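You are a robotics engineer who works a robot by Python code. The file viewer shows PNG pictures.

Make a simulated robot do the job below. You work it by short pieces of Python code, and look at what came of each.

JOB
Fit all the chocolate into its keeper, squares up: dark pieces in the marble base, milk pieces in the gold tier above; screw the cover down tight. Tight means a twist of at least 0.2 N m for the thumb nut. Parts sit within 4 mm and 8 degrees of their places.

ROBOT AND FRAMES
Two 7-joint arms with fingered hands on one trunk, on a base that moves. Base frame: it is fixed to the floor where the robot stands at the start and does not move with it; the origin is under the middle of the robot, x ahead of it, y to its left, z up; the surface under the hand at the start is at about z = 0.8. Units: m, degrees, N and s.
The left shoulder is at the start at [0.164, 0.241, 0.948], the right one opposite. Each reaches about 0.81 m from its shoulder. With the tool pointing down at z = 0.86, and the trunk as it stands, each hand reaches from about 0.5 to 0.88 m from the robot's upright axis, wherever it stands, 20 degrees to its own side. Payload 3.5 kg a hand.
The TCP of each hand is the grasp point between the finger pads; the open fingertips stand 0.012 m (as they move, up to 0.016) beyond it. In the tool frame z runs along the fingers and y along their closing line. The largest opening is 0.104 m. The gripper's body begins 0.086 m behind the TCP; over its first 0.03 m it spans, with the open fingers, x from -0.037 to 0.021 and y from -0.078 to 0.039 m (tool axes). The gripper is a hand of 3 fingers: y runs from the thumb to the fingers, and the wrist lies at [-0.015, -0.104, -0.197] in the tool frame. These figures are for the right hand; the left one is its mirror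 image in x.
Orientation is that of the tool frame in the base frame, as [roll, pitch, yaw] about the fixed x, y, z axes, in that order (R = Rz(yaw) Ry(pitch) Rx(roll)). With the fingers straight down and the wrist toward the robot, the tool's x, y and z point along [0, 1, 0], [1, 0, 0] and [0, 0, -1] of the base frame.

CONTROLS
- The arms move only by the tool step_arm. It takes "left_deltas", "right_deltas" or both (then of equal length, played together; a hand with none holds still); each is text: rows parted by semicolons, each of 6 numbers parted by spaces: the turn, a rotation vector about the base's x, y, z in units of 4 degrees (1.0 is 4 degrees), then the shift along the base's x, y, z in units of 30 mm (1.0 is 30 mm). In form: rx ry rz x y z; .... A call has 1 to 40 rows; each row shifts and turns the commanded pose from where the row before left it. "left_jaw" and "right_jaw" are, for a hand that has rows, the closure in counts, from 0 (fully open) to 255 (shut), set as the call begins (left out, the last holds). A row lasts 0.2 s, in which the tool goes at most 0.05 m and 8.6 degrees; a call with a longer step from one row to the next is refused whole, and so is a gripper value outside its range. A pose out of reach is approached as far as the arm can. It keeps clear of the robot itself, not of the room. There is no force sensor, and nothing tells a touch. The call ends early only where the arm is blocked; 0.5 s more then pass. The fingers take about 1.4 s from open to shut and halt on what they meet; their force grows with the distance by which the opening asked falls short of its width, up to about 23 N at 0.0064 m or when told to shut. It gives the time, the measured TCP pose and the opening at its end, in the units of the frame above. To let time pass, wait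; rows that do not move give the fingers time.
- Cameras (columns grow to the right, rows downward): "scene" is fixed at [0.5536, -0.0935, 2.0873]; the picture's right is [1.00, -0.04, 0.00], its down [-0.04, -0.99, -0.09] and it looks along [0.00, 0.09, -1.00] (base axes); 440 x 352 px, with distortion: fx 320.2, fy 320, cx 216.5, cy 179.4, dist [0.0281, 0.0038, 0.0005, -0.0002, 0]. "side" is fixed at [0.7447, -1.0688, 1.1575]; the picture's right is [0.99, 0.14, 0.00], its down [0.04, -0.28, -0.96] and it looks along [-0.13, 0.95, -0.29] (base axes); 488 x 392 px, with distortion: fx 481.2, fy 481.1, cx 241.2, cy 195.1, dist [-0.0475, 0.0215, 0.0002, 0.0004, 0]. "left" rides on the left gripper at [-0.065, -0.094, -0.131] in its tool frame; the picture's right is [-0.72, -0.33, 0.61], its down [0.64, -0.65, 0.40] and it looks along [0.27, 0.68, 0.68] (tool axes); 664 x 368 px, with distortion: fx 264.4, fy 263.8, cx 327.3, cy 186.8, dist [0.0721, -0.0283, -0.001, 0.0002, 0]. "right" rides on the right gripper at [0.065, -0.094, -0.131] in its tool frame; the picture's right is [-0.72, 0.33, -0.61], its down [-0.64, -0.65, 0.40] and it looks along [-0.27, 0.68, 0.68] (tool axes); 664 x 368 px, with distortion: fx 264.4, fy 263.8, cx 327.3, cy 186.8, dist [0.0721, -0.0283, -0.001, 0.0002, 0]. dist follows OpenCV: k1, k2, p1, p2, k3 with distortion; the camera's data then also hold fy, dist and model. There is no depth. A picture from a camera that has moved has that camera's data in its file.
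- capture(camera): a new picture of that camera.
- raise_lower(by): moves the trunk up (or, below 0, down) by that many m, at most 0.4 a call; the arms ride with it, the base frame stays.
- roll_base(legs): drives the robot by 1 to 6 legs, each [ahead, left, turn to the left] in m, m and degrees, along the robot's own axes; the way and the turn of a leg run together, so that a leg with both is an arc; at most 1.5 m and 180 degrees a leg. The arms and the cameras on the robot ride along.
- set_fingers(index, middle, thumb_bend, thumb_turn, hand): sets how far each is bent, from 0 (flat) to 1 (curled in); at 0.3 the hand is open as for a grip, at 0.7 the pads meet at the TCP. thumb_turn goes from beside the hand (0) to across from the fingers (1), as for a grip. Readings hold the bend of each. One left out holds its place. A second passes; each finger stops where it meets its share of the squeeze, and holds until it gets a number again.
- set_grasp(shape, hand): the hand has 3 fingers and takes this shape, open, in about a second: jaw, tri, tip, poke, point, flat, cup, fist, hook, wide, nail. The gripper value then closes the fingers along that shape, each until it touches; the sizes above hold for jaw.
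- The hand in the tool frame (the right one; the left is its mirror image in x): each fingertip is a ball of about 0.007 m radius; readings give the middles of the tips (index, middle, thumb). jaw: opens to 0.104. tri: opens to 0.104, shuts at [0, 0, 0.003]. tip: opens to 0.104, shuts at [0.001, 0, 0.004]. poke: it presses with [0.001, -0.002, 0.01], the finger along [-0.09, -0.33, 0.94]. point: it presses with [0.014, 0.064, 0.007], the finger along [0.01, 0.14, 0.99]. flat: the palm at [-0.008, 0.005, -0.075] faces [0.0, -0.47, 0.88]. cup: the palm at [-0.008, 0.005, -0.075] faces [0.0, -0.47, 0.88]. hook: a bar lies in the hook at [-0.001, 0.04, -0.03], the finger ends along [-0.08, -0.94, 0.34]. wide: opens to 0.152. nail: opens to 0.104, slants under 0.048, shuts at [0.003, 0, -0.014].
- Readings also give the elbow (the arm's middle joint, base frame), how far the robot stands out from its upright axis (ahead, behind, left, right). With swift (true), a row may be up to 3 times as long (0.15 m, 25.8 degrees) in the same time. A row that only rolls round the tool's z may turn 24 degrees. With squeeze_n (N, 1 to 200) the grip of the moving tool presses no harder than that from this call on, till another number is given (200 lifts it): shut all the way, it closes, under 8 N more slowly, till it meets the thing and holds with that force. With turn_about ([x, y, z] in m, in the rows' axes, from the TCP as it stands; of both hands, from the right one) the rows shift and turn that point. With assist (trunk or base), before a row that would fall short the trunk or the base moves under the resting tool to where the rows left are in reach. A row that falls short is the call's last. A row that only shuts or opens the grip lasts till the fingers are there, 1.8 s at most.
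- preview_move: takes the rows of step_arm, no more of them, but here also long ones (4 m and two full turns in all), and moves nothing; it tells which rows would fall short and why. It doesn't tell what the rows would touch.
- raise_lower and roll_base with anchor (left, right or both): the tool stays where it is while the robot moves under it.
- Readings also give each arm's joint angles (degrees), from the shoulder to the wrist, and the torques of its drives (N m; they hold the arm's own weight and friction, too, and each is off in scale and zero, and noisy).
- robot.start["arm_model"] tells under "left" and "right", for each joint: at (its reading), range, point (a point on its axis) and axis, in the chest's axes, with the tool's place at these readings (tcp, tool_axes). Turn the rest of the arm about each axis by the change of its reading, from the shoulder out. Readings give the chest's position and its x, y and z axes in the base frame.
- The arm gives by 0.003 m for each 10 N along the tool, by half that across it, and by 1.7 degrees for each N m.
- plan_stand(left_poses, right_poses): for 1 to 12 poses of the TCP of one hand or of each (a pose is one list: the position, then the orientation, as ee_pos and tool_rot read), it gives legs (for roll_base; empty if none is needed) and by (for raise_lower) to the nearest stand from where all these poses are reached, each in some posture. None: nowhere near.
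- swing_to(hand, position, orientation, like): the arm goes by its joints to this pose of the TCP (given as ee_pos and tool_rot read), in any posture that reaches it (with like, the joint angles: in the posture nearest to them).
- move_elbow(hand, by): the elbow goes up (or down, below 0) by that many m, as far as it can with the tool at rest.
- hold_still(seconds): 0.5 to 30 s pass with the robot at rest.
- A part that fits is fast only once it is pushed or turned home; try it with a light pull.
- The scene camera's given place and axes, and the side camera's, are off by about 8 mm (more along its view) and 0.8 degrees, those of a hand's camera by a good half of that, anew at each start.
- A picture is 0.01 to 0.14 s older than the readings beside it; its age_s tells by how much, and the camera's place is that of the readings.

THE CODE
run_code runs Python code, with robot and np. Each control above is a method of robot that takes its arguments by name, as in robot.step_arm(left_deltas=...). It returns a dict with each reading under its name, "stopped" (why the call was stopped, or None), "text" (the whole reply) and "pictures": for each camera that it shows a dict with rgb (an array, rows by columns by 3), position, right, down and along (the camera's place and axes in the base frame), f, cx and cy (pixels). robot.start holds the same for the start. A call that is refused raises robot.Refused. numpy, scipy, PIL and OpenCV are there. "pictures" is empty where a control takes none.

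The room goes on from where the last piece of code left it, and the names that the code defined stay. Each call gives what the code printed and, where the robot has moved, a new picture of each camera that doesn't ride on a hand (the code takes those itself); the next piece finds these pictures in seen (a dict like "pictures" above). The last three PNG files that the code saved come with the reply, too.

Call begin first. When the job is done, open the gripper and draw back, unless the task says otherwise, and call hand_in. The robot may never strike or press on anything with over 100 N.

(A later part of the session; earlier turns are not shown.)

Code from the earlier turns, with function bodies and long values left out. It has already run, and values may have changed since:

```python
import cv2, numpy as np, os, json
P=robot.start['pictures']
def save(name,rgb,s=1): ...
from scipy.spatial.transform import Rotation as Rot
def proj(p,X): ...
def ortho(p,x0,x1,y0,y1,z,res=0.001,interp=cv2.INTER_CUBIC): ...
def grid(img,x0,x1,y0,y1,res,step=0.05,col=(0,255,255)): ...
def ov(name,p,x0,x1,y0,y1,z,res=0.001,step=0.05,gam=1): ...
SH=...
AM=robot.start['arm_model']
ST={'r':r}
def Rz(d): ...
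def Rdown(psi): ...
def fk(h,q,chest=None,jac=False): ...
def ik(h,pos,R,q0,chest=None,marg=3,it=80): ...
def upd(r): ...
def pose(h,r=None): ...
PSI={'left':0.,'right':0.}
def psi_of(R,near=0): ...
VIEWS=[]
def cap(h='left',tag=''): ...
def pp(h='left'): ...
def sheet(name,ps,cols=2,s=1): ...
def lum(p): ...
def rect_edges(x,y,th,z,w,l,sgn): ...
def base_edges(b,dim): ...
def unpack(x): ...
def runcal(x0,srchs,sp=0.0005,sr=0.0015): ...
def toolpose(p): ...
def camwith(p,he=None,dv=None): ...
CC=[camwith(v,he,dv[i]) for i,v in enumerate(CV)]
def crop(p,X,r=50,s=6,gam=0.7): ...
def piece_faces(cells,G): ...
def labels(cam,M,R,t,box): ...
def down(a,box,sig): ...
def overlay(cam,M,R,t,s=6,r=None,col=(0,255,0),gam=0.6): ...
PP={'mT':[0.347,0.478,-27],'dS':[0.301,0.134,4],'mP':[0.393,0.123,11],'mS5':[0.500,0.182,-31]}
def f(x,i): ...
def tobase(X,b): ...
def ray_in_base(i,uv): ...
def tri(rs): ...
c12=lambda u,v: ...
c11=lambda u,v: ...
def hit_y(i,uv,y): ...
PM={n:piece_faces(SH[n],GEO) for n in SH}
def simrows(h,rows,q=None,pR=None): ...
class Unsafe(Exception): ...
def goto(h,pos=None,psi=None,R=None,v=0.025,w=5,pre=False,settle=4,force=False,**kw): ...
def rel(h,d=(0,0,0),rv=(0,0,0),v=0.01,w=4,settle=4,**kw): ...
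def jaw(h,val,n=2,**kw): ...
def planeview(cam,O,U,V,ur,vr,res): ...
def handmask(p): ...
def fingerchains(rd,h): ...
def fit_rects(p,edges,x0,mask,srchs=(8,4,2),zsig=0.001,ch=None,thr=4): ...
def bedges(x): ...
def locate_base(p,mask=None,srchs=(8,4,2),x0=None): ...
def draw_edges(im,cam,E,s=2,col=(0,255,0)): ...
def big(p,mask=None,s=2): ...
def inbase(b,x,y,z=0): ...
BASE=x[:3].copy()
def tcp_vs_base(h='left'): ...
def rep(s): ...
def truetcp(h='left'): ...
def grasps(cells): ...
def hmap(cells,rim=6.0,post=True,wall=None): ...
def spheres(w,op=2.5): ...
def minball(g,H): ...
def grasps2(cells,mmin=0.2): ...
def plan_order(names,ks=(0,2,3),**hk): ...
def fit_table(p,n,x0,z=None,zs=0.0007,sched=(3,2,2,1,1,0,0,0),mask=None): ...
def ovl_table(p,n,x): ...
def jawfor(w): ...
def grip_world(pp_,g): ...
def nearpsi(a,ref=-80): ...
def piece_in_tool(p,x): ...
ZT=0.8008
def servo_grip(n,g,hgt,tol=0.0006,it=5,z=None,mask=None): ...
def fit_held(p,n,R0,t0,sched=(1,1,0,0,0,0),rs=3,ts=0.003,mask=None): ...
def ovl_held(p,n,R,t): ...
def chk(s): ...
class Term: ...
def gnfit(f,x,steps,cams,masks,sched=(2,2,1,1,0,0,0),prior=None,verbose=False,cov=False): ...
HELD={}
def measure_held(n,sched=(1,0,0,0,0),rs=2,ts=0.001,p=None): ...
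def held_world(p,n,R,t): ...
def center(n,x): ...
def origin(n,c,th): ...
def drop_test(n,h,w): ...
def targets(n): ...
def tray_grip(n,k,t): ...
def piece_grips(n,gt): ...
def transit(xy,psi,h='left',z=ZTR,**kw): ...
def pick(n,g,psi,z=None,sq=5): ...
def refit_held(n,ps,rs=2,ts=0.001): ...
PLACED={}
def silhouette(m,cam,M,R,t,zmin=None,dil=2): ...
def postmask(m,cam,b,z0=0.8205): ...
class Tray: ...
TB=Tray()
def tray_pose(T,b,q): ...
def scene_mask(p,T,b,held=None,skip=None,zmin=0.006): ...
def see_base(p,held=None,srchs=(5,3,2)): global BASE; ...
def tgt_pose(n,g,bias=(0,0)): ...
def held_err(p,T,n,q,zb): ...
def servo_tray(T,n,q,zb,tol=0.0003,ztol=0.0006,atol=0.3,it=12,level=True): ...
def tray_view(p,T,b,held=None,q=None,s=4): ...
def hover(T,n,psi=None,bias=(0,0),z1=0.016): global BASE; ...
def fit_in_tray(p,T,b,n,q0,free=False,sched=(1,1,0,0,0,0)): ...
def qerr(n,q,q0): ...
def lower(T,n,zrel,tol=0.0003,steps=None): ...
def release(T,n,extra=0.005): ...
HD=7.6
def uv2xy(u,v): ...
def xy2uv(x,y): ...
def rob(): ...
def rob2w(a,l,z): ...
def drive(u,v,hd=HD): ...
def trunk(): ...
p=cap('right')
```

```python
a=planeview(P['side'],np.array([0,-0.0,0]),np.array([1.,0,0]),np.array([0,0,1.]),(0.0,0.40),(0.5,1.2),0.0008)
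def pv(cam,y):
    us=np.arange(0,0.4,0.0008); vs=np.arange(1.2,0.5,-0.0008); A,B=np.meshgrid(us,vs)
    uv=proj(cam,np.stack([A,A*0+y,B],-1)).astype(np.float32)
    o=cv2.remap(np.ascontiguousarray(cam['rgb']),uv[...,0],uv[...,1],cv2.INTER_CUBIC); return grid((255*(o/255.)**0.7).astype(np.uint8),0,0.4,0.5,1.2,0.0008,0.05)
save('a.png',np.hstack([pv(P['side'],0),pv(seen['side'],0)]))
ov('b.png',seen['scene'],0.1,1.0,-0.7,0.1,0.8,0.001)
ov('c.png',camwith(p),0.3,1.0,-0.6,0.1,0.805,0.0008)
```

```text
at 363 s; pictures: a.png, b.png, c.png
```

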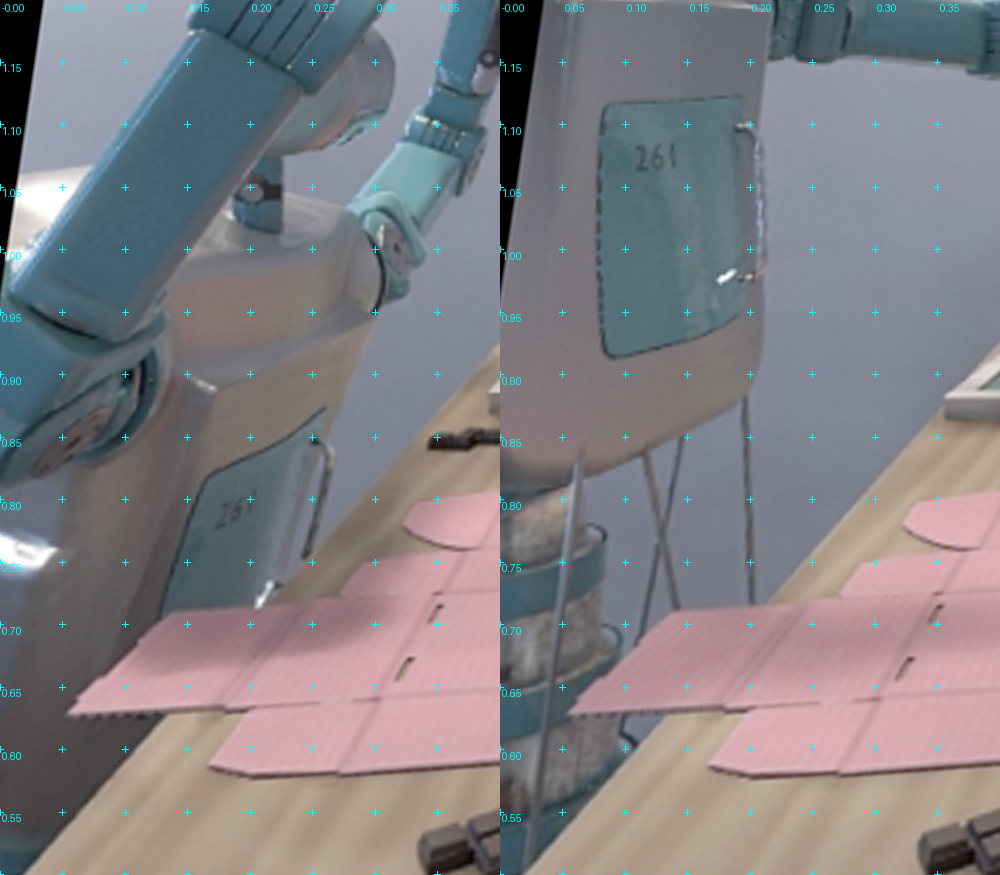

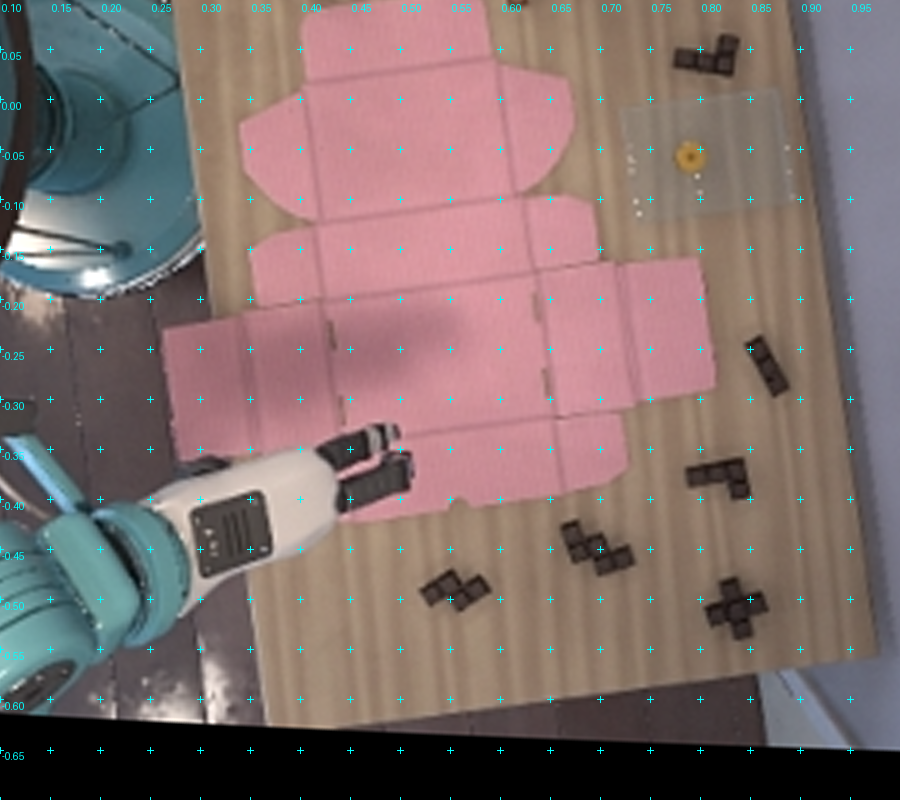

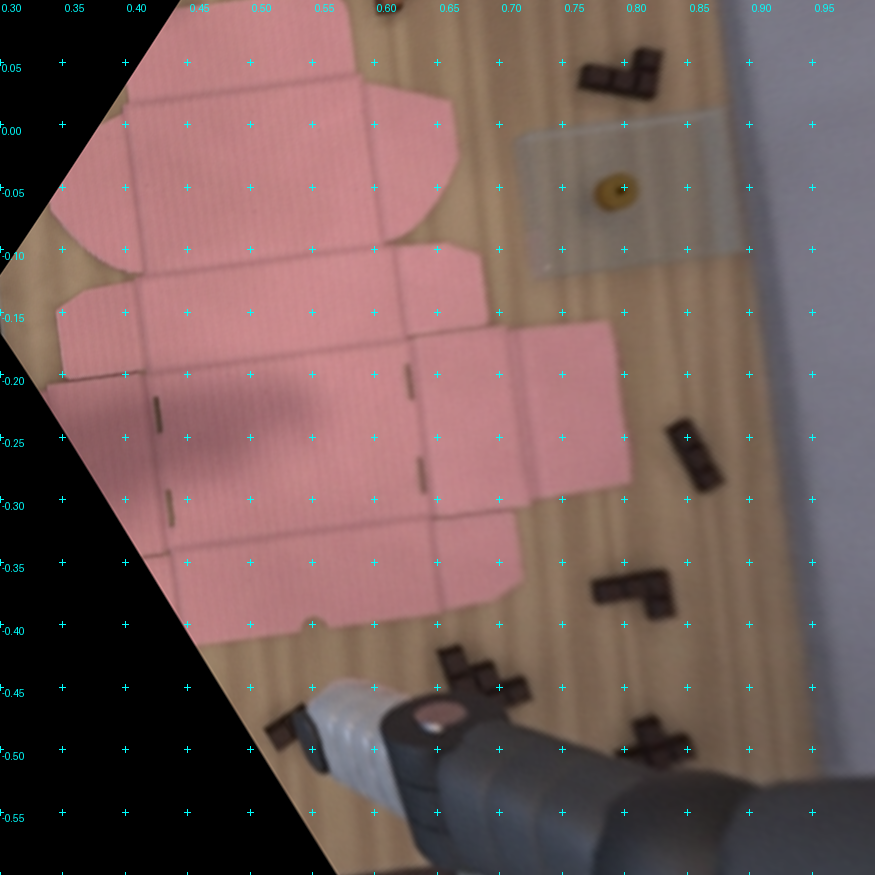

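```python
def coarse(cam,n,cen,th,mask=None,rad=0.025,dth=24,z=None):
    res=0.001; L=0.05+rad; x0,y1=cen[0]-L,cen[1]+L; z=(ZT if z is None else z)+0.006
    o=ortho(cam,x0,cen[0]+L,cen[1]-L,y1,z,res,cv2.INTER_LINEAR).astype(np.float32)
    G=o[...,1]; val=G>0
    if mask is not None: val&=ortho(dict(cam,rgb=mask),x0,cen[0]+L,cen[1]-L,y1,z,res,cv2.INTER_NEAREST)==0
    rg=o[...,0]/(G+1); bg=np.median(G[val]); bgr=np.median(rg[val])
    f=np.clip((0.68-G/bg)*5,-1,1) if n[0]=='d' else np.clip((rg/bgr-1.17)*10,-1,1)*np.where(o[...,2]>G*1.0,0,1)-1*(o[...,2]>G*1.0)
    f=(f*val).astype(np.float32); best=(-1e9,); c0=np.mean(SH[n],0)
    for a in np.arange(th-dth,th+dth+.1,2):
        T=np.zeros((101,101),np.uint8)
        for c in SH[n]:
            q=((np.array(c)-c0)*20+np.array([(-10,-10),(10,-10),(10,10),(-10,10)]))@Rz(a)[:2,:2].T
            cv2.fillConvexPoly(T,np.round(np.c_[50+q[:,0],50-q[:,1]]).astype(np.int32),1)
        Tt=T.astype(np.float32)*2-cv2.dilate(T,np.ones((11,11),np.uint8))
        s=cv2.matchTemplate(f,Tt.astype(np.float32),cv2.TM_CCORR); j,i=np.unravel_index(s.argmax(),s.shape)
        if s[j,i]>best[0]: best=(s[j,i],x0+(i+50)*res,y1-(j+50)*res,a)
    return list(origin(n,best[1:3],best[3]))+[best[3]]
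GUESS={'dL':(0.812,0.04,-7),'dF':(0.703,0.295,27),'dI':(0.867,-0.267,-62),'dJ':(0.822,-0.375,8),'dW':(0.695,-0.45,17),'dZ':(0.555,-0.49,30),'dX':(0.835,-0.507,17),
'mJ':(0.678,0.415,-3),'mS':(0.768,0.40,37),'mI':(0.775,0.287,93),'mZ5':(0.74,0.193,-14),'mZ':(0.625,0.125,8)}
for n,gq in GUESS.items():
    PP[n]=coarse(seen['scene'] if n[0]=='d' else P['scene'],n,gq[:2],gq[2]); print(n,center(n,PP[n])[:2],PP[n][2],xy2uv(*center(n,PP[n])[:2]))
def chest_at(u,v,h,hd=HD):
    p=np.r_[uv2xy(u,v),0]+Rz(hd)@[0.1459-0.4*h,0,0.9568+0.995*h]; return p,Rz(hd)@Rot.from_euler('y',23.9-66*h,degrees=True).as_matrix()
def umax(v,h):
    front=0.225-0.85*h
    edge=0.229 if -0.394-0.21<v<-0.263+0.21 else 0.279
    return min(edge-0.03-max(front,0.16),0.04)
def plan_stand(tcp,psi,hs=(0,0.05,0.1,0.17,0.25),vr=None):
    out=[]; lo,hi=np.array(AM['left']['range']).T; u_,v_=xy2uv(*tcp[:2])
    for h in hs:
        for v in (np.arange(v_-0.4,v_+0.05,0.05) if vr is None else vr):
            for u in(umax(v,h),umax(v,h)-0.06):
                ch=chest_at(u,v,h); q=np.array([85,50,-77,90,60,-70,40.]); sc=1e9
                for z in(0.905,0.812):
                    q,ok=ik('left',np.array([tcp[0],tcp[1],z]),Rdown(psi),q,ch,it=60)
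                    if not ok: sc=-1e9; break
                    el=fk('left',q,ch,True)[3][3]
                    sc=min(sc,np.minimum(q-lo,hi-q).min(),q[3]-25,abs(q[5])-15,(el[2]-0.90)*300)
                if sc>-1e8: out.append((min(sc,22)+h*20-abs(v)*3,round(u,3),round(v,3),h,q.round(),round(sc)))
    out.sort(key=lambda o:-o[0]); return out[:1]
PLAN={'dW':(3,24,0.),'dZ':(2,-120,5.6),'dJ':(0,115,10.8),'dL':(0,5,5.6),'dI':(0,40,5.0),'dX':(0,40,5.6),'dF':(3,16,10.8)}
for n,(k,t_,zr) in PLAN.items():
    for g in piece_grips(n,tray_grip(n,k,t_)):
        c,a=grip_world(PP[n],g); a=nearpsi(a,-60)
        if -140<a<70: print(n,c[:2],round(a),plan_stand(c,a))
```

```text
dL [0.808 0.041] -11.0 [ 0.8063 -0.0662]
dF [0.7   0.291] 27.0 [0.7323 0.1959]
dI [ 0.866 -0.265] -60.0 [ 0.8233 -0.3772]
dJ [ 0.82  -0.375] 10.0 [ 0.7632 -0.4802]
dW [ 0.694 -0.447] 19.0 [ 0.6288 -0.5349]
dZ [ 0.555 -0.488] 34.0 [ 0.4856 -0.5571]
dX [ 0.834 -0.506] 17.0 [ 0.7598 -0.6119]
mJ [0.676 0.409] -5.0 [0.7242 0.316 ]
mS [0.765 0.397] 37.0 [0.8108 0.2923]
mI [0.772 0.283] 97.0 [0.8026 0.1784]
mZ5 [0.736 0.192] -18.0 [0.7549 0.093 ]
mZ [0.624 0.123] 12.0 [0.6348 0.0394]
dW [ 0.7035 -0.4501] -71 [(np.float64(23.78252105103326), 0.039, np.float64(-0.539), 0.17, array([ 83.,  14., -76.,  63.,  91., -58., -39.]), 37)]
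dZ [ 0.5689 -0.4907] 34 [(np.float64(24.715121261862002), -0.02, np.float64(-0.762), 0.25, array([ 67.,  38., -88., 102.,  26., -83.,  99.]), 22)]
dJ [ 0.8151 -0.3759] 10 [(np.float64(23.658903662378556), 0.039, np.float64(-0.58), 0.17, array([ 86.,  11., -80.,  53.,  44., -60.,  52.]), 28)]
dL [0.8031 0.042 ] -11 [(np.float64(23.506114411107145), 0.039, np.float64(-0.165), 0.1, array([ 96.,  12., -73.,  48.,  62., -58.,  18.]), 23)]
dI [ 0.866 -0.265] 30 [(np.float64(21.11838154361202), 0.04, np.float64(-0.627), 0.05, array([104.,  25., -73.,  57.,  48., -76.,  55.]), 22)]
dX [ 0.834 -0.506] 17 [(np.float64(23.26442932147484), 0.04, np.float64(-0.712), 0.17, array([ 86.,   9., -81.,  51.,  42., -63.,  60.]), 26)]
dX [ 0.834 -0.506] -73 [(np.float64(-9.062046620401981), 0.04, np.float64(-0.762), 0.05, array([105.,  16., -65.,  32., 101., -83., -67.]), -8)]
dF [0.6983 0.2856] 27 [(np.float64(25.745872519754116), 0.039, np.float64(-0.059), 0.25, array([ 74.,  21., -82.,  46.,  41., -52.,  61.]), 21)]
at 363 s; pictures: none, as the robot has not moved
```

```python
def umax(v,h):
    front=0.225-0.85*h
    edge=0.229 if -0.394-0.21<v<-0.263+0.21 else 0.279
    return min(edge-0.03-max(front,0.16),0.02)
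def drive(u,v,hd=HD):
    r=rob(); legs=[]; dh=hd-r[2]; u0,v0=xy2uv(*r[:2])
    if abs(dh)>1.5: legs.append([0,0,float(dh)])
    else: hd=r[2]
    way=[(u,v)] if abs(v-v0)<0.05 else [(min(u0,-0.02),v0),(min(u,-0.02),v),(u,v)]
    cur=r[:2]
    for w in way:
        d=Rz(-hd)@np.r_[uv2xy(*w)-cur,0]
        if np.linalg.norm(d)>0.008: legs.append([float(d[0]),float(d[1]),0]); cur=uv2xy(*w)
    if legs: upd(robot.roll_base(legs=legs))
    for h in PSI: PSI[h]=psi_of(pose(h)[1],PSI[h])
    print('stand',xy2uv(*rob()[:2]),rob()[2])
def set_trunk(h):
    d=h-trunk()
    if abs(d)<0.012: return
    z=pose('left')[0][2]
    if z+d<0.93: rel('left',(0,0,0.93-z-d),v=0.02)
    upd(robot.raise_lower(by=float(d))); print('trunk',round(trunk(),3),'left z',pose('left')[0][2],'elbow',ST['r']['left_elbow'])
def carry(z=0.95):
    p=pose('left')[0]
    if p[2]<0.92: rel('left',(0,0,0.93-p[2]),v=0.015,settle=1)
    c=rob2w(0.56,0.22,z); goto('left',c,rob()[2]-20,settle=2)
HOME=(-0.02,0.0)
def go_home():
    carry(); set_trunk(0.25); drive(*HOME); 
    if pose('left')[0][2]>0.97: carry()
def go_stand(st):
    _,u,v,h=st[:4]; carry(); drive(u,v); set_trunk(h)
def look(n,g,psi):
    c,a=grip_world(PP[n],g); psi=nearpsi(a,psi)
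    transit(c,psi,left_jaw=jawfor(g['w']/1000+0.016)); pp()
    p=cap(); q=coarse(camwith(p),n,center(n,PP[n]),PP[n][2],handmask(p),dth=14); x,e=fit_table(p,n,q,sched=(2,1,1,0,0,0))
    print('look',x,round(e,1),'vs guess',((center(n,x)-center(n,PP[n]))*1000)[:2].round(1),round(x[2]-PP[n][2],1)); PP[n]=list(x[:3])
    im=big(p); im[:440,:440]=ovl_table(p,n,x); save('l.png',im)
def choose(n,k,t_):
    best=None
    for g in piece_grips(n,tray_grip(n,k,t_)):
        c,a=grip_world(PP[n],g); a=nearpsi(a,-60)
        if -150<a<70:
            st=plan_stand(c,a)
            if st and(best is None or st[0][0]>best[2][0]): best=(g,a,st[0])
    print(n,best); return best
n='dW'; g,a,st=choose(n,*PLAN[n][:2]); go_stand(st); look(n,g,a)
```

```text
dW ({'k': 3, 't': np.float64(24.0), 'w': np.float64(39.0), 'm': np.float64(4.300000000000001), 'off': np.float64(8.0), 'c': array([ 24., -30.]), 'tgt': (0, array([0, 5])), 'kt': 3}, np.float64(-71.0), (np.float64(23.78252105103326), 0.02, np.float64(-0.539), 0.17, array([ 84.,  10., -75.,  54.,  93., -60., -45.]), 29))
stand [ 0.0222 -0.5226] 8.2
trunk 0.17 left z 0.9316 elbow [0.307, -0.019, 1.027]
375.9 [0.701, -0.4531, 0.9046] [-179.9, -0.2, 19.2] [84.0, 3.7, -55.6, 54.7, 78.0, -75.2, -38.2] 0.054
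look [ 0.6608 -0.4222 18.7887  0.801 ] 5.1 vs guess [-10.3   7.2] -0.2
at 376 s; pictures: scene, side, l.png
```

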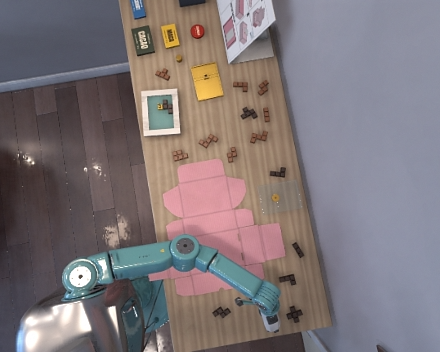

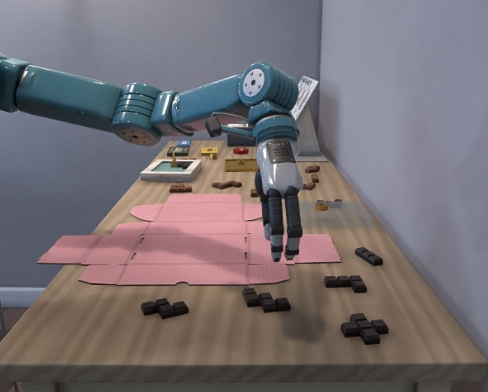

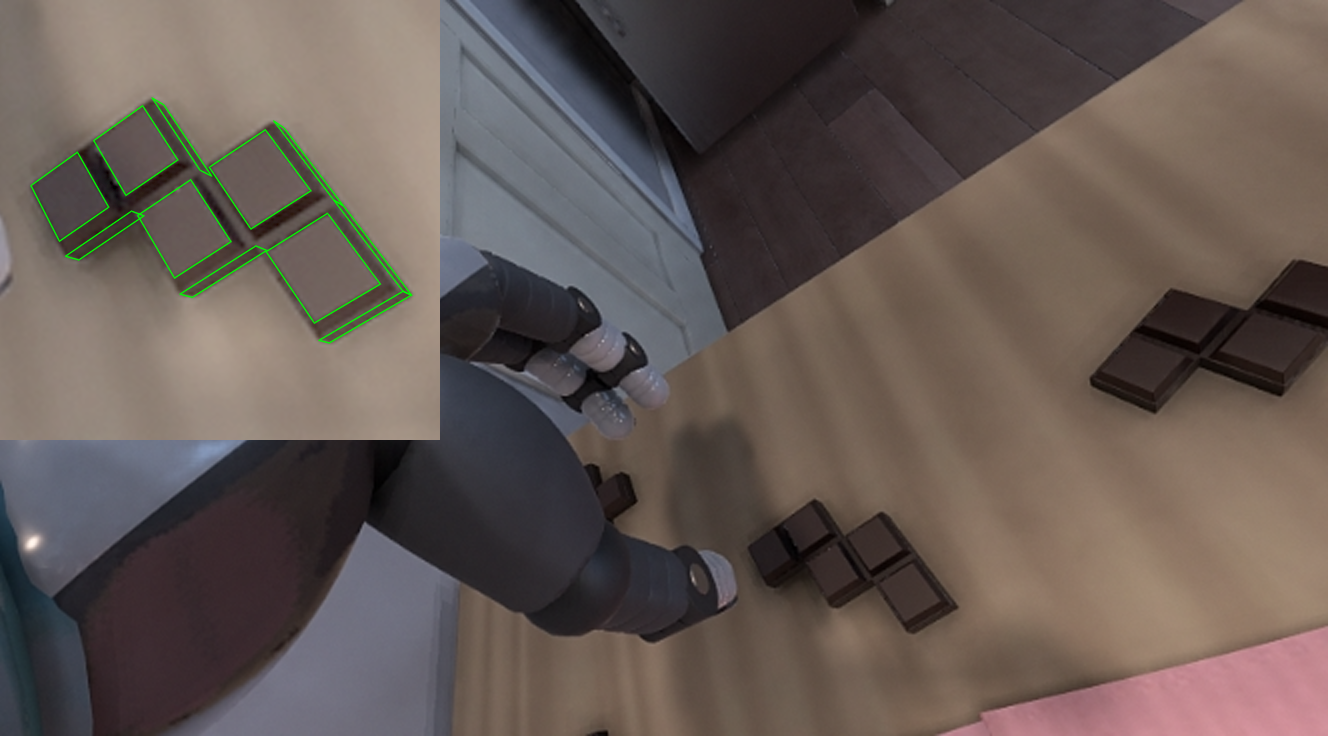

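```python
pick(n,g,a); refit_held(n,ST['obs']); print(ST['r']['left_elbow'])
```

```text
seen [ 0.662  -0.4228 18.9678  0.8013] 5.1 moved [ 1.2 -0.6]
servo 1 [-1.   0.1 -0.1] [-0.3 -0.1  0.1] 5.3
servo 3 [-0.   0.  -0.2] [ 0.2 -0.2  0.1] 5.4
width 0.0325 0.0325
in hand [ 0.35 -2.15  0.47] [0.4 0.4 0.7] 5.5
in hand [0.17 0.14 0.17] [-0.4 -0.2  0. ] 5.7
in hand [-0.05 -0.19 -0.27] [-0.  -0.2  0.1] 6.0
joint refit [-0.06 -0.2  -0.32] [0.06 0.   0.  ] 5.7 tilt in tool [-0.7 -0.6] z 12.01
[0.4286, -0.2121, 1.0249]
at 392 s; pictures: scene, side, a.png
```

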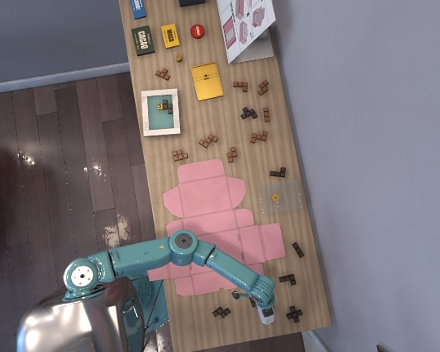

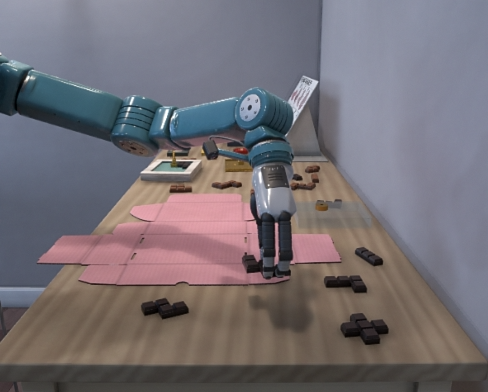

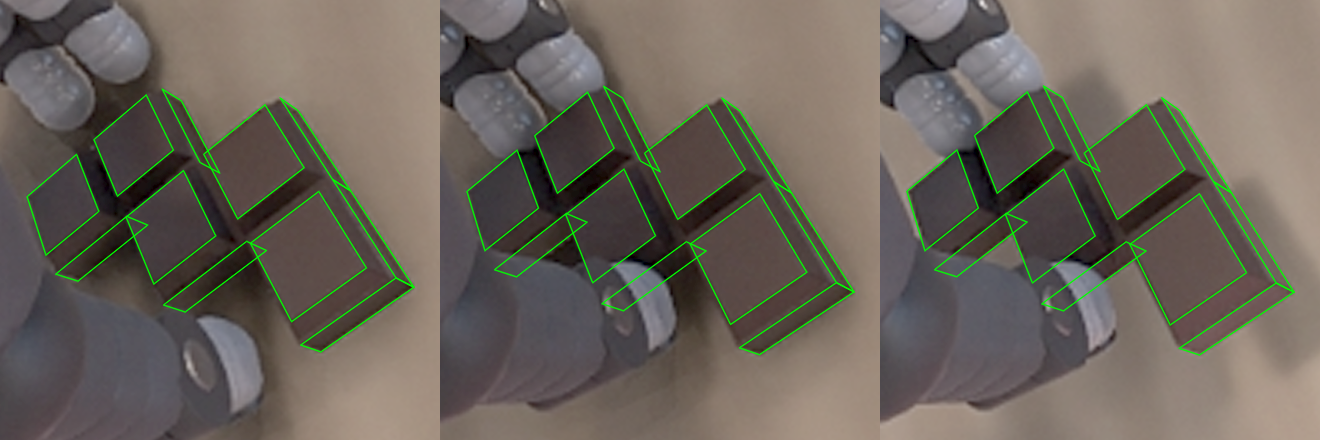

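```python
go_home(); pp()
transit((0.47,0.27),-88); goto('left',(0.47,0.27,0.87),-88,v=0.015)
p,R,t_,e,d=measure_held(n); print('in hand',(d[:3]*1000).round(2),d[3:].round(1),round(e,1)); save('a.png',ovl_held(p,n,R,t_))
x,e,nn=locate_base(p,scene_mask(p,TB,np.r_[BASE,0],n),srchs=(20,12,6,3,2)); print(x,e,nn)
save('l.png',draw_edges(big(p),camwith(p),bedges(x)))
```

```text
trunk 0.25 left z 1.03 elbow [0.3071, -0.0507, 1.0912]
stand [-0.0193  0.0027] 9.3
403.3 [0.4956, 0.3068, 0.9468] [-179.9, -0.2, 79.2] [54.2, 41.0, -40.7, 102.0, 48.1, -76.8, 20.4] 0.0328
in hand [0.27 0.42 1.75] [1.4 1.6 0.1] 7.7
[0.3347 0.311  2.019  0.0004] 0.09324555419499528 [45, 53, 0, 23, 59, 65, 0, 18]
at 409 s; pictures: scene, side, a.png, l.png
```

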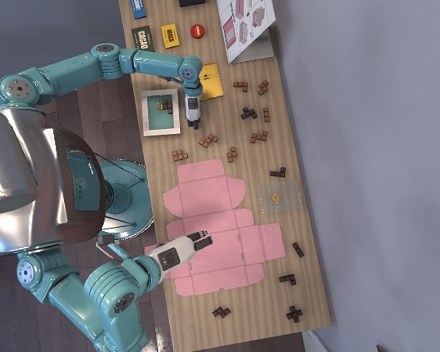

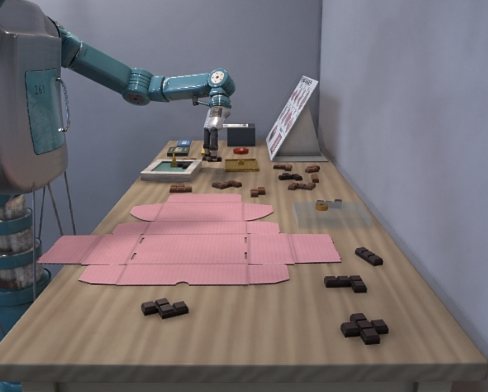

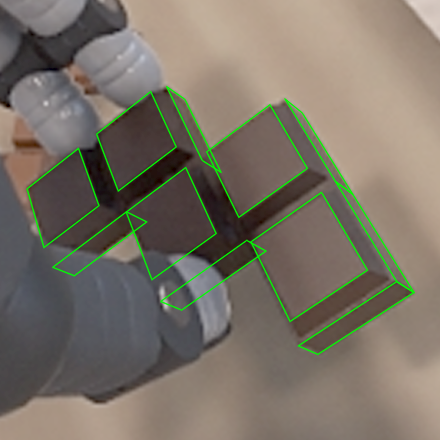

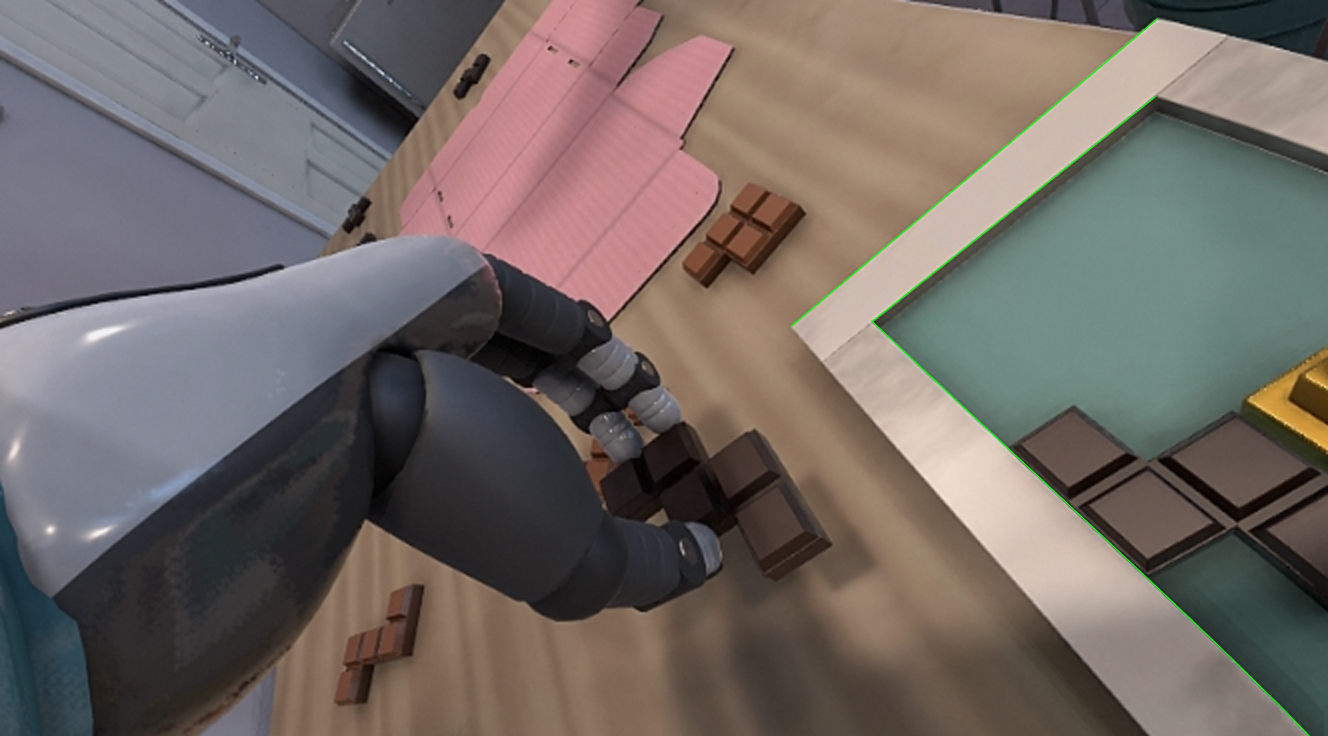

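```python
BASE=x[:3].copy(); obs=[]
goto('left',(0.47,0.275,0.835),-88,v=0.01)
for k in range(3):
    p,R,t_,e,d=measure_held(n,sched=(1,1,0,0,0,0),ts=0.003,rs=4); print('in hand',(d[:3]*1000).round(2),d[3:].round(1),round(e,1),ST['r']['left_width']); obs.append(p)
    if k<2: upd(robot.hold_still(seconds=8)); rel('left',(0,0,0.008))
HELD[n]=(R,t_); refit_held(n,obs); save('a.png',ovl_held(p,n,*HELD[n]))
```

```text
in hand [0.7  0.77 2.48] [-0.1  3.2  0.2] 8.0 0.0319
in hand [0.6  0.6  2.99] [-0.3  3.4 -0.2] 8.9 0.0313
in hand [0.69 0.61 3.26] [0.7 3.8 0.4] 7.8 0.0309
joint refit [0.15 0.19 0.11] [-0.66 -0.18 -0.27] 8.6 tilt in tool [-4.3 -0.6] z 15.37
at 429 s; pictures: scene, side, a.png
```

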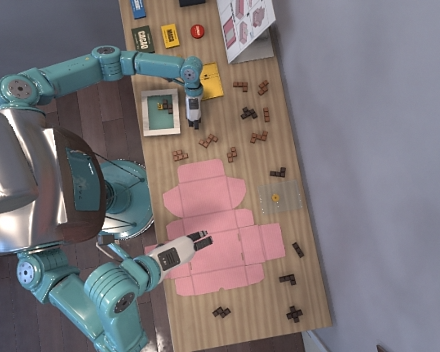

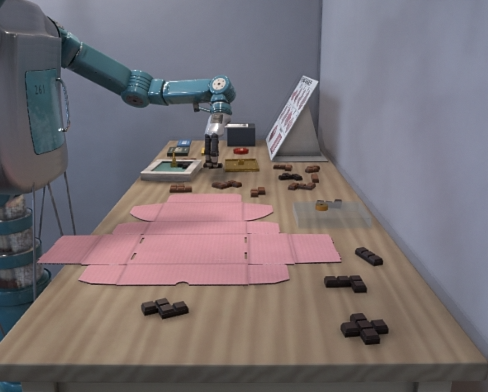

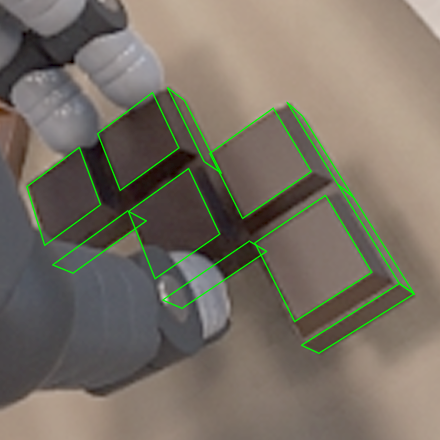

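```python
def put_table(n,w=None):
    g=ST['g']; p,R,t,e,d=measure_held(n,sched=(1,1,0,0,0),ts=0.003,rs=4); HELD[n]=(R,t); cm=camwith(p)
    low=(PM[n]['V'].reshape(-1,3)@(cm['TR']@R).T+cm['TP']+cm['TR']@t)[:,2].min(); low=min(low,cm['TP'][2]-0.011)
    c,th,_=held_world(p,n,R,t)
    rel('left',(0,0,ZT+0.0005-low),v=0.006)
    jaw('left',jawfor(g['w']/1000+0.014),5)
    p2=cap(); x,e=fit_table(p2,n,list(origin(n,c,th))+[th],sched=(3,2,1,1,0,0,0)); PP[n]=list(x[:3]); print('put',n,center(n,x),round(x[2],1),round(e,1))
put_table(n)
def Rgrip(psi,tilt): return Rdown(psi)@Rot.from_euler('x',tilt,degrees=True).as_matrix()
print(Rgrip(0,-2)@[0,-0.03,0])
def servo_grip(n,g,hgt,tol=0.0006,it=5,z=None,mask=None,tilt=0,ztol=None):
    for k in range(it):
        p=cap(); x,e=fit_table(p,n,PP[n],z=z,sched=(2,1,1,0,0,0) if k==0 else (1,0,0,0),zs=0.001); cm=camwith(p); PP[n]=list(x[:3])
        c,psi=grip_world(x,g); c[2]=x[3]+hgt; d=c-cm['TP']
        rv=np.degrees(Rot.from_matrix(Rgrip(psi,tilt)@cm['TR'].T).as_rotvec())
        if (np.abs(d[:2]).max()<tol and abs(d[2])<(ztol or tol) and np.abs(rv).max()<0.4) or k==it-1: break
        if np.linalg.norm(d)>0.012: raise Unsafe('servo %s'%d)
        rel('left',d*np.where(np.abs(d)>0.0015,1,0.8),rv,settle=4)
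    print('servo',k,(d*1000).round(1),rv.round(1),round(e,1)); return p,x
def tilt_for(w): return -np.degrees(1.4/(w+14))
tl=tilt_for(g['w']); print(tl)
p,x=servo_grip(n,g,0.0125,tilt=tl,it=3); print(ST['r']['left_joint torques'])
p,x=servo_grip(n,g,0.0105,tilt=tl,ztol=0.0003,it=5); print(ST['r']['left_joint torques'])
HELD[n]=piece_in_tool(p,x)
r=jaw('left',255,12,squeeze_n=5); print(r['left_width'],r['left_fingertips'])
rel('left',(0,0,0.005),v=0.002); ims=[]
for k in range(4):
    p,R,t_,e,d=measure_held(n,sched=(1,1,0,0,0,0),ts=0.003,rs=4); print('in hand',(d[:3]*1000).round(2),d[3:].round(1),round(e,1),ST['r']['left_width'],ST['r']['clock']); ims.append(ovl_held(p,n,R,t_))
    if k<3: upd(robot.hold_still(seconds=12)); rel('left',(0,0,0.002))
sheet('a.png',ims,4)
```

```text
put dW [0.4639 0.2816 0.8018] 0.8 6.4
[-0.03   0.    -0.001]
-1.5134734211002876
servo 2 [ 0.1 -1.3 -0.5] [-0.1  0.3 -0.1] 6.4
[15.52, 1.99, 5.03, 3.02, 0.75, 0.02, 0.11]
servo 4 [-0.8  0.4 -1. ] [ 0.1 -0.   0.1] 6.3
[11.41, 3.08, 2.53, 1.33, -0.07, -0.15, 0.06]
0.031 [[-0.0085, 0.0166, 0.0038], [0.0097, 0.0177, 0.0041], [0.0004, -0.0339, 0.0028]]
in hand [1.78 2.11 5.  ] [-2.  -1.4 -0.2] 13.1 0.0306 444.8
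in hand [2.49 2.66 6.16] [-1.7  0.1 -0.2] 13.5 0.0306 457.9
in hand [2.38 2.35 5.69] [-0.4  0.4 -0.4] 13.4 0.0307 471.0
in hand [2.84 2.99 6.7 ] [-0.7  1.5 -0.2] 13.0 0.0307 484.1
at 484 s; pictures: scene, side, a.png
```

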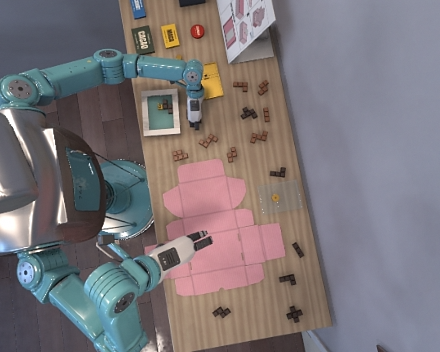

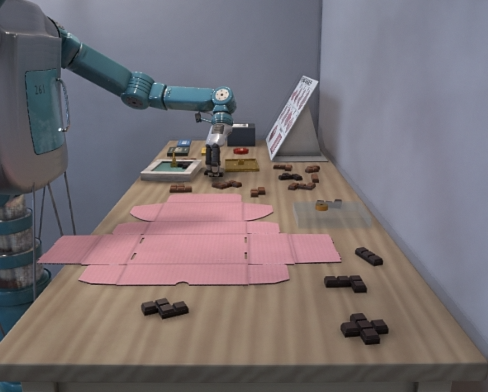

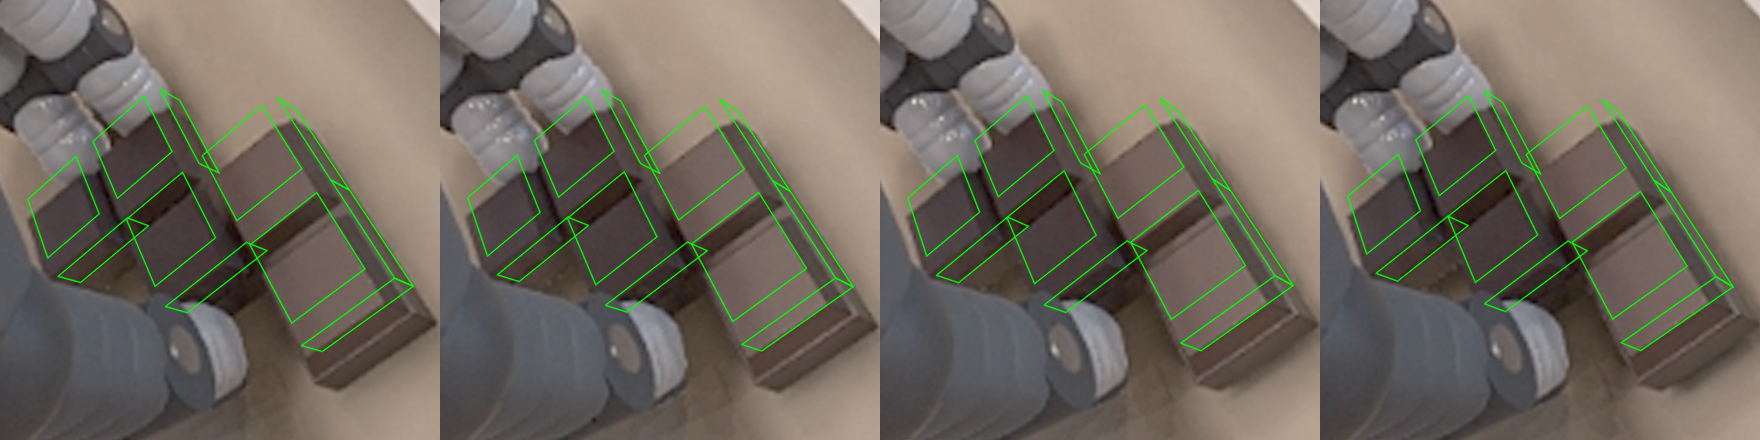

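```python
R0,t0=HELD[n]; HELD[n]=(R0,t0+[0,-0.0075,0]); ims=[]
for p in VIEWS[-4:]:
    _,R,t_,e,d=measure_held(n,sched=(2,1,1,0,0,0,0),ts=0.003,rs=4,p=p); print('in hand',(d[:3]*1000).round(2),d[3:].round(1),round(e,1)); ims.append(ovl_held(p,n,R,t_))
HELD[n]=(R,t_); refit_held(n,VIEWS[-3:])
sheet('a.png',ims,4)
```

```text
in hand [ 0.22  1.01 -0.55] [ 0.7 -0.4 -0.1] 6.4
in hand [0.74 1.33 0.03] [0.  0.9 0.2] 6.9
in hand [0.96 1.86 0.75] [-0.6  0.7  0.2] 6.8
in hand [1.04 1.93 0.92] [-0.6  0.9  0.1] 6.5
joint refit [-0.12 -0.23 -0.32] [ 0.19 -0.12  0.02] 6.8 tilt in tool [-0.8 -1.2] z 11.89
at 484 s; pictures: a.png
```

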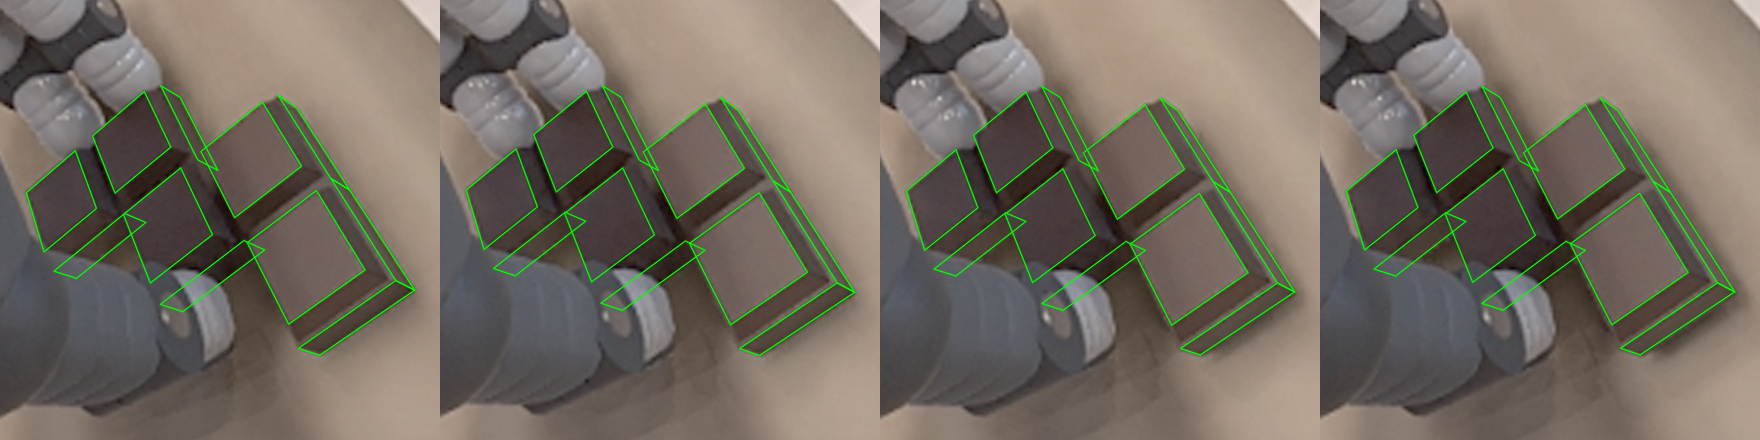

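```python
def fit_held(p,n,R0,t0,sched=(1,1,0,0,0,0),rs=3,ts=0.003,mask=None):
    ps=p if isinstance(p,list) else [p]; cams=[camwith(q) for q in ps]; cen=np.r_[np.mean(SH[n],0)*0.02,0.005]
    def inh(x):
        R=Rot.from_rotvec(np.radians(x[3:])).as_matrix()@R0; return R,t0+R0@cen+x[:3]-R@cen
    def f(x,i):
        R,t=inh(x); return PM[n],cams[i]['TR']@R,cams[i]['TP']+cams[i]['TR']@t
    x,e=gnfit(f,np.zeros(6),[1.5e-4]*3+[0.5,0.5,0.3],cams,[handmask(q) if mask is None else mask for q in ps],sched=sched,prior=list(np.ones(3)*ts)+list(np.ones(3)*rs))
    return inh(x)+(e,x)
def hz(n): return (HELD[n][1]+HELD[n][0]@np.r_[np.mean(SH[n],0)*0.02,0])*1000
def check_held(n,p=None,upd_=False,tag=''):
    p,R,t,e,d=measure_held(n,sched=(1,0,0,0,0),rs=(1.5,1.5,1),ts=(0.00012,0.00012,0.001),p=p)
    print('in hand',tag,(d[:3]*1000).round(2),d[3:].round(1),round(e,1),ST['r']['left_width'])
    if upd_: HELD[n]=(R,t)
    return p,R,t,e,d
def grasp(n,g,z=None,sq=5):
    p,x=servo_grip(n,g,0.0125,tol=0.0006,ztol=0.0007,it=5,z=z); cm=camwith(p); h0=cm['TP'][2]-x[3]; ims=[ovl_table(p,n,x)]
    tq0=np.array(ST['r']['left_joint torques'])
    jaw('left',255,10,squeeze_n=2)
    rel('left',(0,0,-(h0-0.0110)-0.0014),v=0.001); print('dtorque',np.array(ST['r']['left_joint torques'])-tq0)
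    r=jaw('left',255,4,squeeze_n=sq)
    p=cap(); cm=camwith(p); x1,e=fit_table(p,n,x,z=cm['TP'][2]-0.0110,zs=0.002,sched=(2,1,1,0,0,0)); print('free height',round((cm['TP'][2]-x1[3])*1000,2),'TP z',cm['TP'][2].round(4),r['left_fingertips'])
    x1,e=fit_table(p,n,x1,z=cm['TP'][2]-0.0110,zs=0.00015,sched=(0,0,0)); HELD[n]=piece_in_tool(p,x1); ST['g']=g; print('closed',hz(n).round(2),round(e,1)); ims.append(ovl_table(p,n,x1))
    rel('left',(0,0,0.008),v=0.002)
    p,R,t,e,d=check_held(n,upd_=True,tag='lifted'); ims.append(ovl_held(p,n,R,t)); sheet('a.png',ims,3)
    if d[2]>0.0015 or e>9.5: raise Unsafe('grip')
rel('left',(0,0,ZT+0.0125-camwith(VIEWS[-1])['TP'][2]),v=0.004)
p=cap(); c,th,_=held_world(p,n,*HELD[n]); jaw('left',jawfor(0.062),5)
p2=cap(); x,e=fit_table(p2,n,list(origin(n,c,th))+[th],sched=(3,2,1,1,0,0,0)); PP[n]=list(x[:3]); print(x,e)
rel('left',(0,0,0.003)); servo_grip(n,g,0.015,it=2); jaw('left',jawfor(0.05),3)
grasp(n,g)
for k in range(2): upd(robot.hold_still(seconds=15)); rel('left',(0,0,0.01)); check_held(n)
```

```text
[0.4468 0.3116 0.608  0.8012] 6.663308465988435
servo 1 [-1.2  0.1  0.4] [-0.   0.3  0.2] 9.2
servo 1 [ 0.   0.3 -0.1] [-0.1 -0.3 -0.2] 6.1
dtorque [-1.76 -0.21 -1.28 -0.45 -0.32  0.12 -0.07]
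free height 11.09 TP z 0.8123 [[-0.0082, 0.0242, 0.0037], [0.0078, 0.0233, 0.0039], [0.0001, -0.0259, 0.0023]]
closed [-8.18 -6.2  11.05] 6.9
in hand lifted [-0.1   0.07  0.43] [-0.6 -1.8 -0.4] 5.9 0.0357
in hand  [-0.06  0.05  0.61] [-0.6  2.1 -0.6] 6.6 0.0355
in hand  [ 0.37 -0.29  0.54] [-1.   2.4  0.4] 6.8 0.0355
at 532 s; pictures: scene, side, a.png
```

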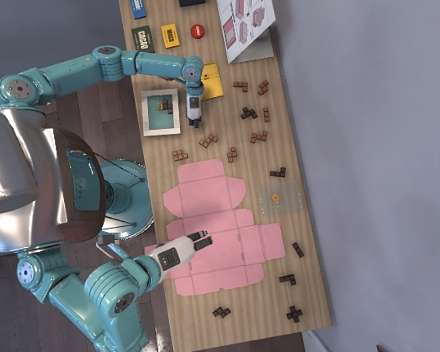

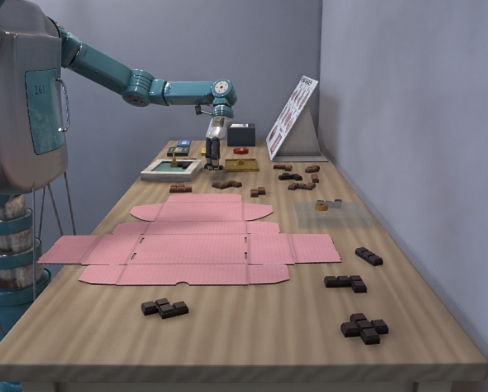

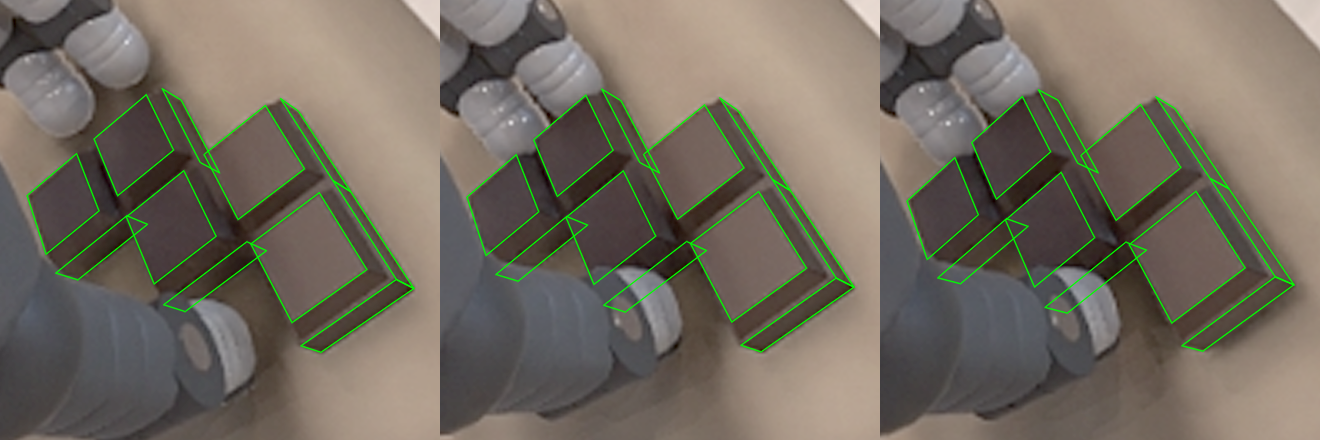

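```python
def refit2(n,ps,ts=(0.00015,0.00015,0.001),rs=(1.5,1.5,1)):
    R,t,e,d=fit_held(ps,n,*HELD[n],sched=(0,0,0,0),rs=rs,ts=ts); HELD[n]=(R,t)
    print('refit',(d[:3]*1000).round(2),d[3:].round(1),round(e,1),'centre',hz(n).round(2),'tilt',np.degrees(R[2,:2]).round(1))
def servo_tray(T,n,q,zb,tol=0.0003,ztol=0.0006,atol=0.3,it=12,level=False):
    for k in range(it):
        p=cap(); d,dth,c,Rw,b=held_err(p,T,n,q,zb); cm=camwith(p)
        up=Rw[:,2]; tl=np.degrees(np.cross(up,[0,0,1])) if level else np.zeros(3)
        if np.linalg.norm(tl)<1.5: tl=tl*0
        sl=1+0.06*k
        if np.abs(d[:2]).max()<tol*sl and abs(d[2])<ztol and abs(dth)<atol*sl and not tl.any(): break
        if k==it-1: break
        if np.linalg.norm(d[:2])>0.012: raise Unsafe('servo %s'%d)
        rv=np.array([tl[0]*0.7,tl[1]*0.7,dth*(1 if abs(dth)>1 else 0.7)]); gain=np.where(np.abs(d)>0.0015,1,0.65)
        arm=c-cm['TP']; rel('left',d*gain-np.cross(np.radians(rv),arm),rv,v=0.005,settle=3)
    print('tray servo z=%.1f'%(zb*1000),k,(d*1000).round(2),round(dth,2),'tilt',np.degrees(up[:2]).round(1)); return p,b
def hover(T,n,psi=None,bias=(0,0),z1=0.016):
    global BASE
    g=ST['g']; q=tgt_pose(n,g,bias); b=np.r_[BASE,0] if T is TB else np.r_[T.pose,0]
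    R,t=tray_pose(T,b,q); a=nearpsi(b[2]+90*g['kt'],-60 if psi is None else psi)
    tcp=t-Rdown(a)@HELD[n][1]
    transit(tcp,a)
    p=cap(); b=T.see(p,n,srchs=(10,6,3,2)); print('tray',b); obs=[p]
    if T is TB: BASE=b[:3].copy()
    else: T.pose=b[:3].copy()
    p,b=servo_tray(T,n,q,0.040,tol=0.0012,ztol=0.003,atol=0.8,it=4) if abs(b[3])<0.003 else None; obs.append(p)
    for p in obs: check_held(n,p)
    p,b=servo_tray(T,n,q,z1,tol=0.0006,ztol=0.001,it=4,level=True); check_held(n,p); ST['obs']=obs+[p]
    save('t.png',tray_view(p,T,b,n)); ST['q']=q
refit2(n,VIEWS[-2:])
hover(TB,n)
```

```text
refit [ 0.23 -0.08  0.43] [-0.3  1.9 -0.1] 8.4 centre [-8.04 -6.13 11.91] tilt [-0.2  1. ]
tray [0.3339 0.3118 2.1695 0.0004]
tray servo z=40.0 2 [ 0.26 -1.27 -0.13] 0.23 tilt [0.1 1.1]
in hand  [ 0.34 -0.23  0.32] [-0.5  0.9  0.5] 8.2 0.0356
in hand  [0.01 0.   0.37] [-0.2  0.4 -0.2] 7.3 0.0356
tray servo z=16.0 1 [ 0.42 -0.55 -0.1 ] 0.22 tilt [0.  1.1]
in hand  [ 0.31 -0.13 -0.11] [-0.9 -0.8  1.3] 6.9 0.0356
at 540 s; pictures: scene, side, t.png
```

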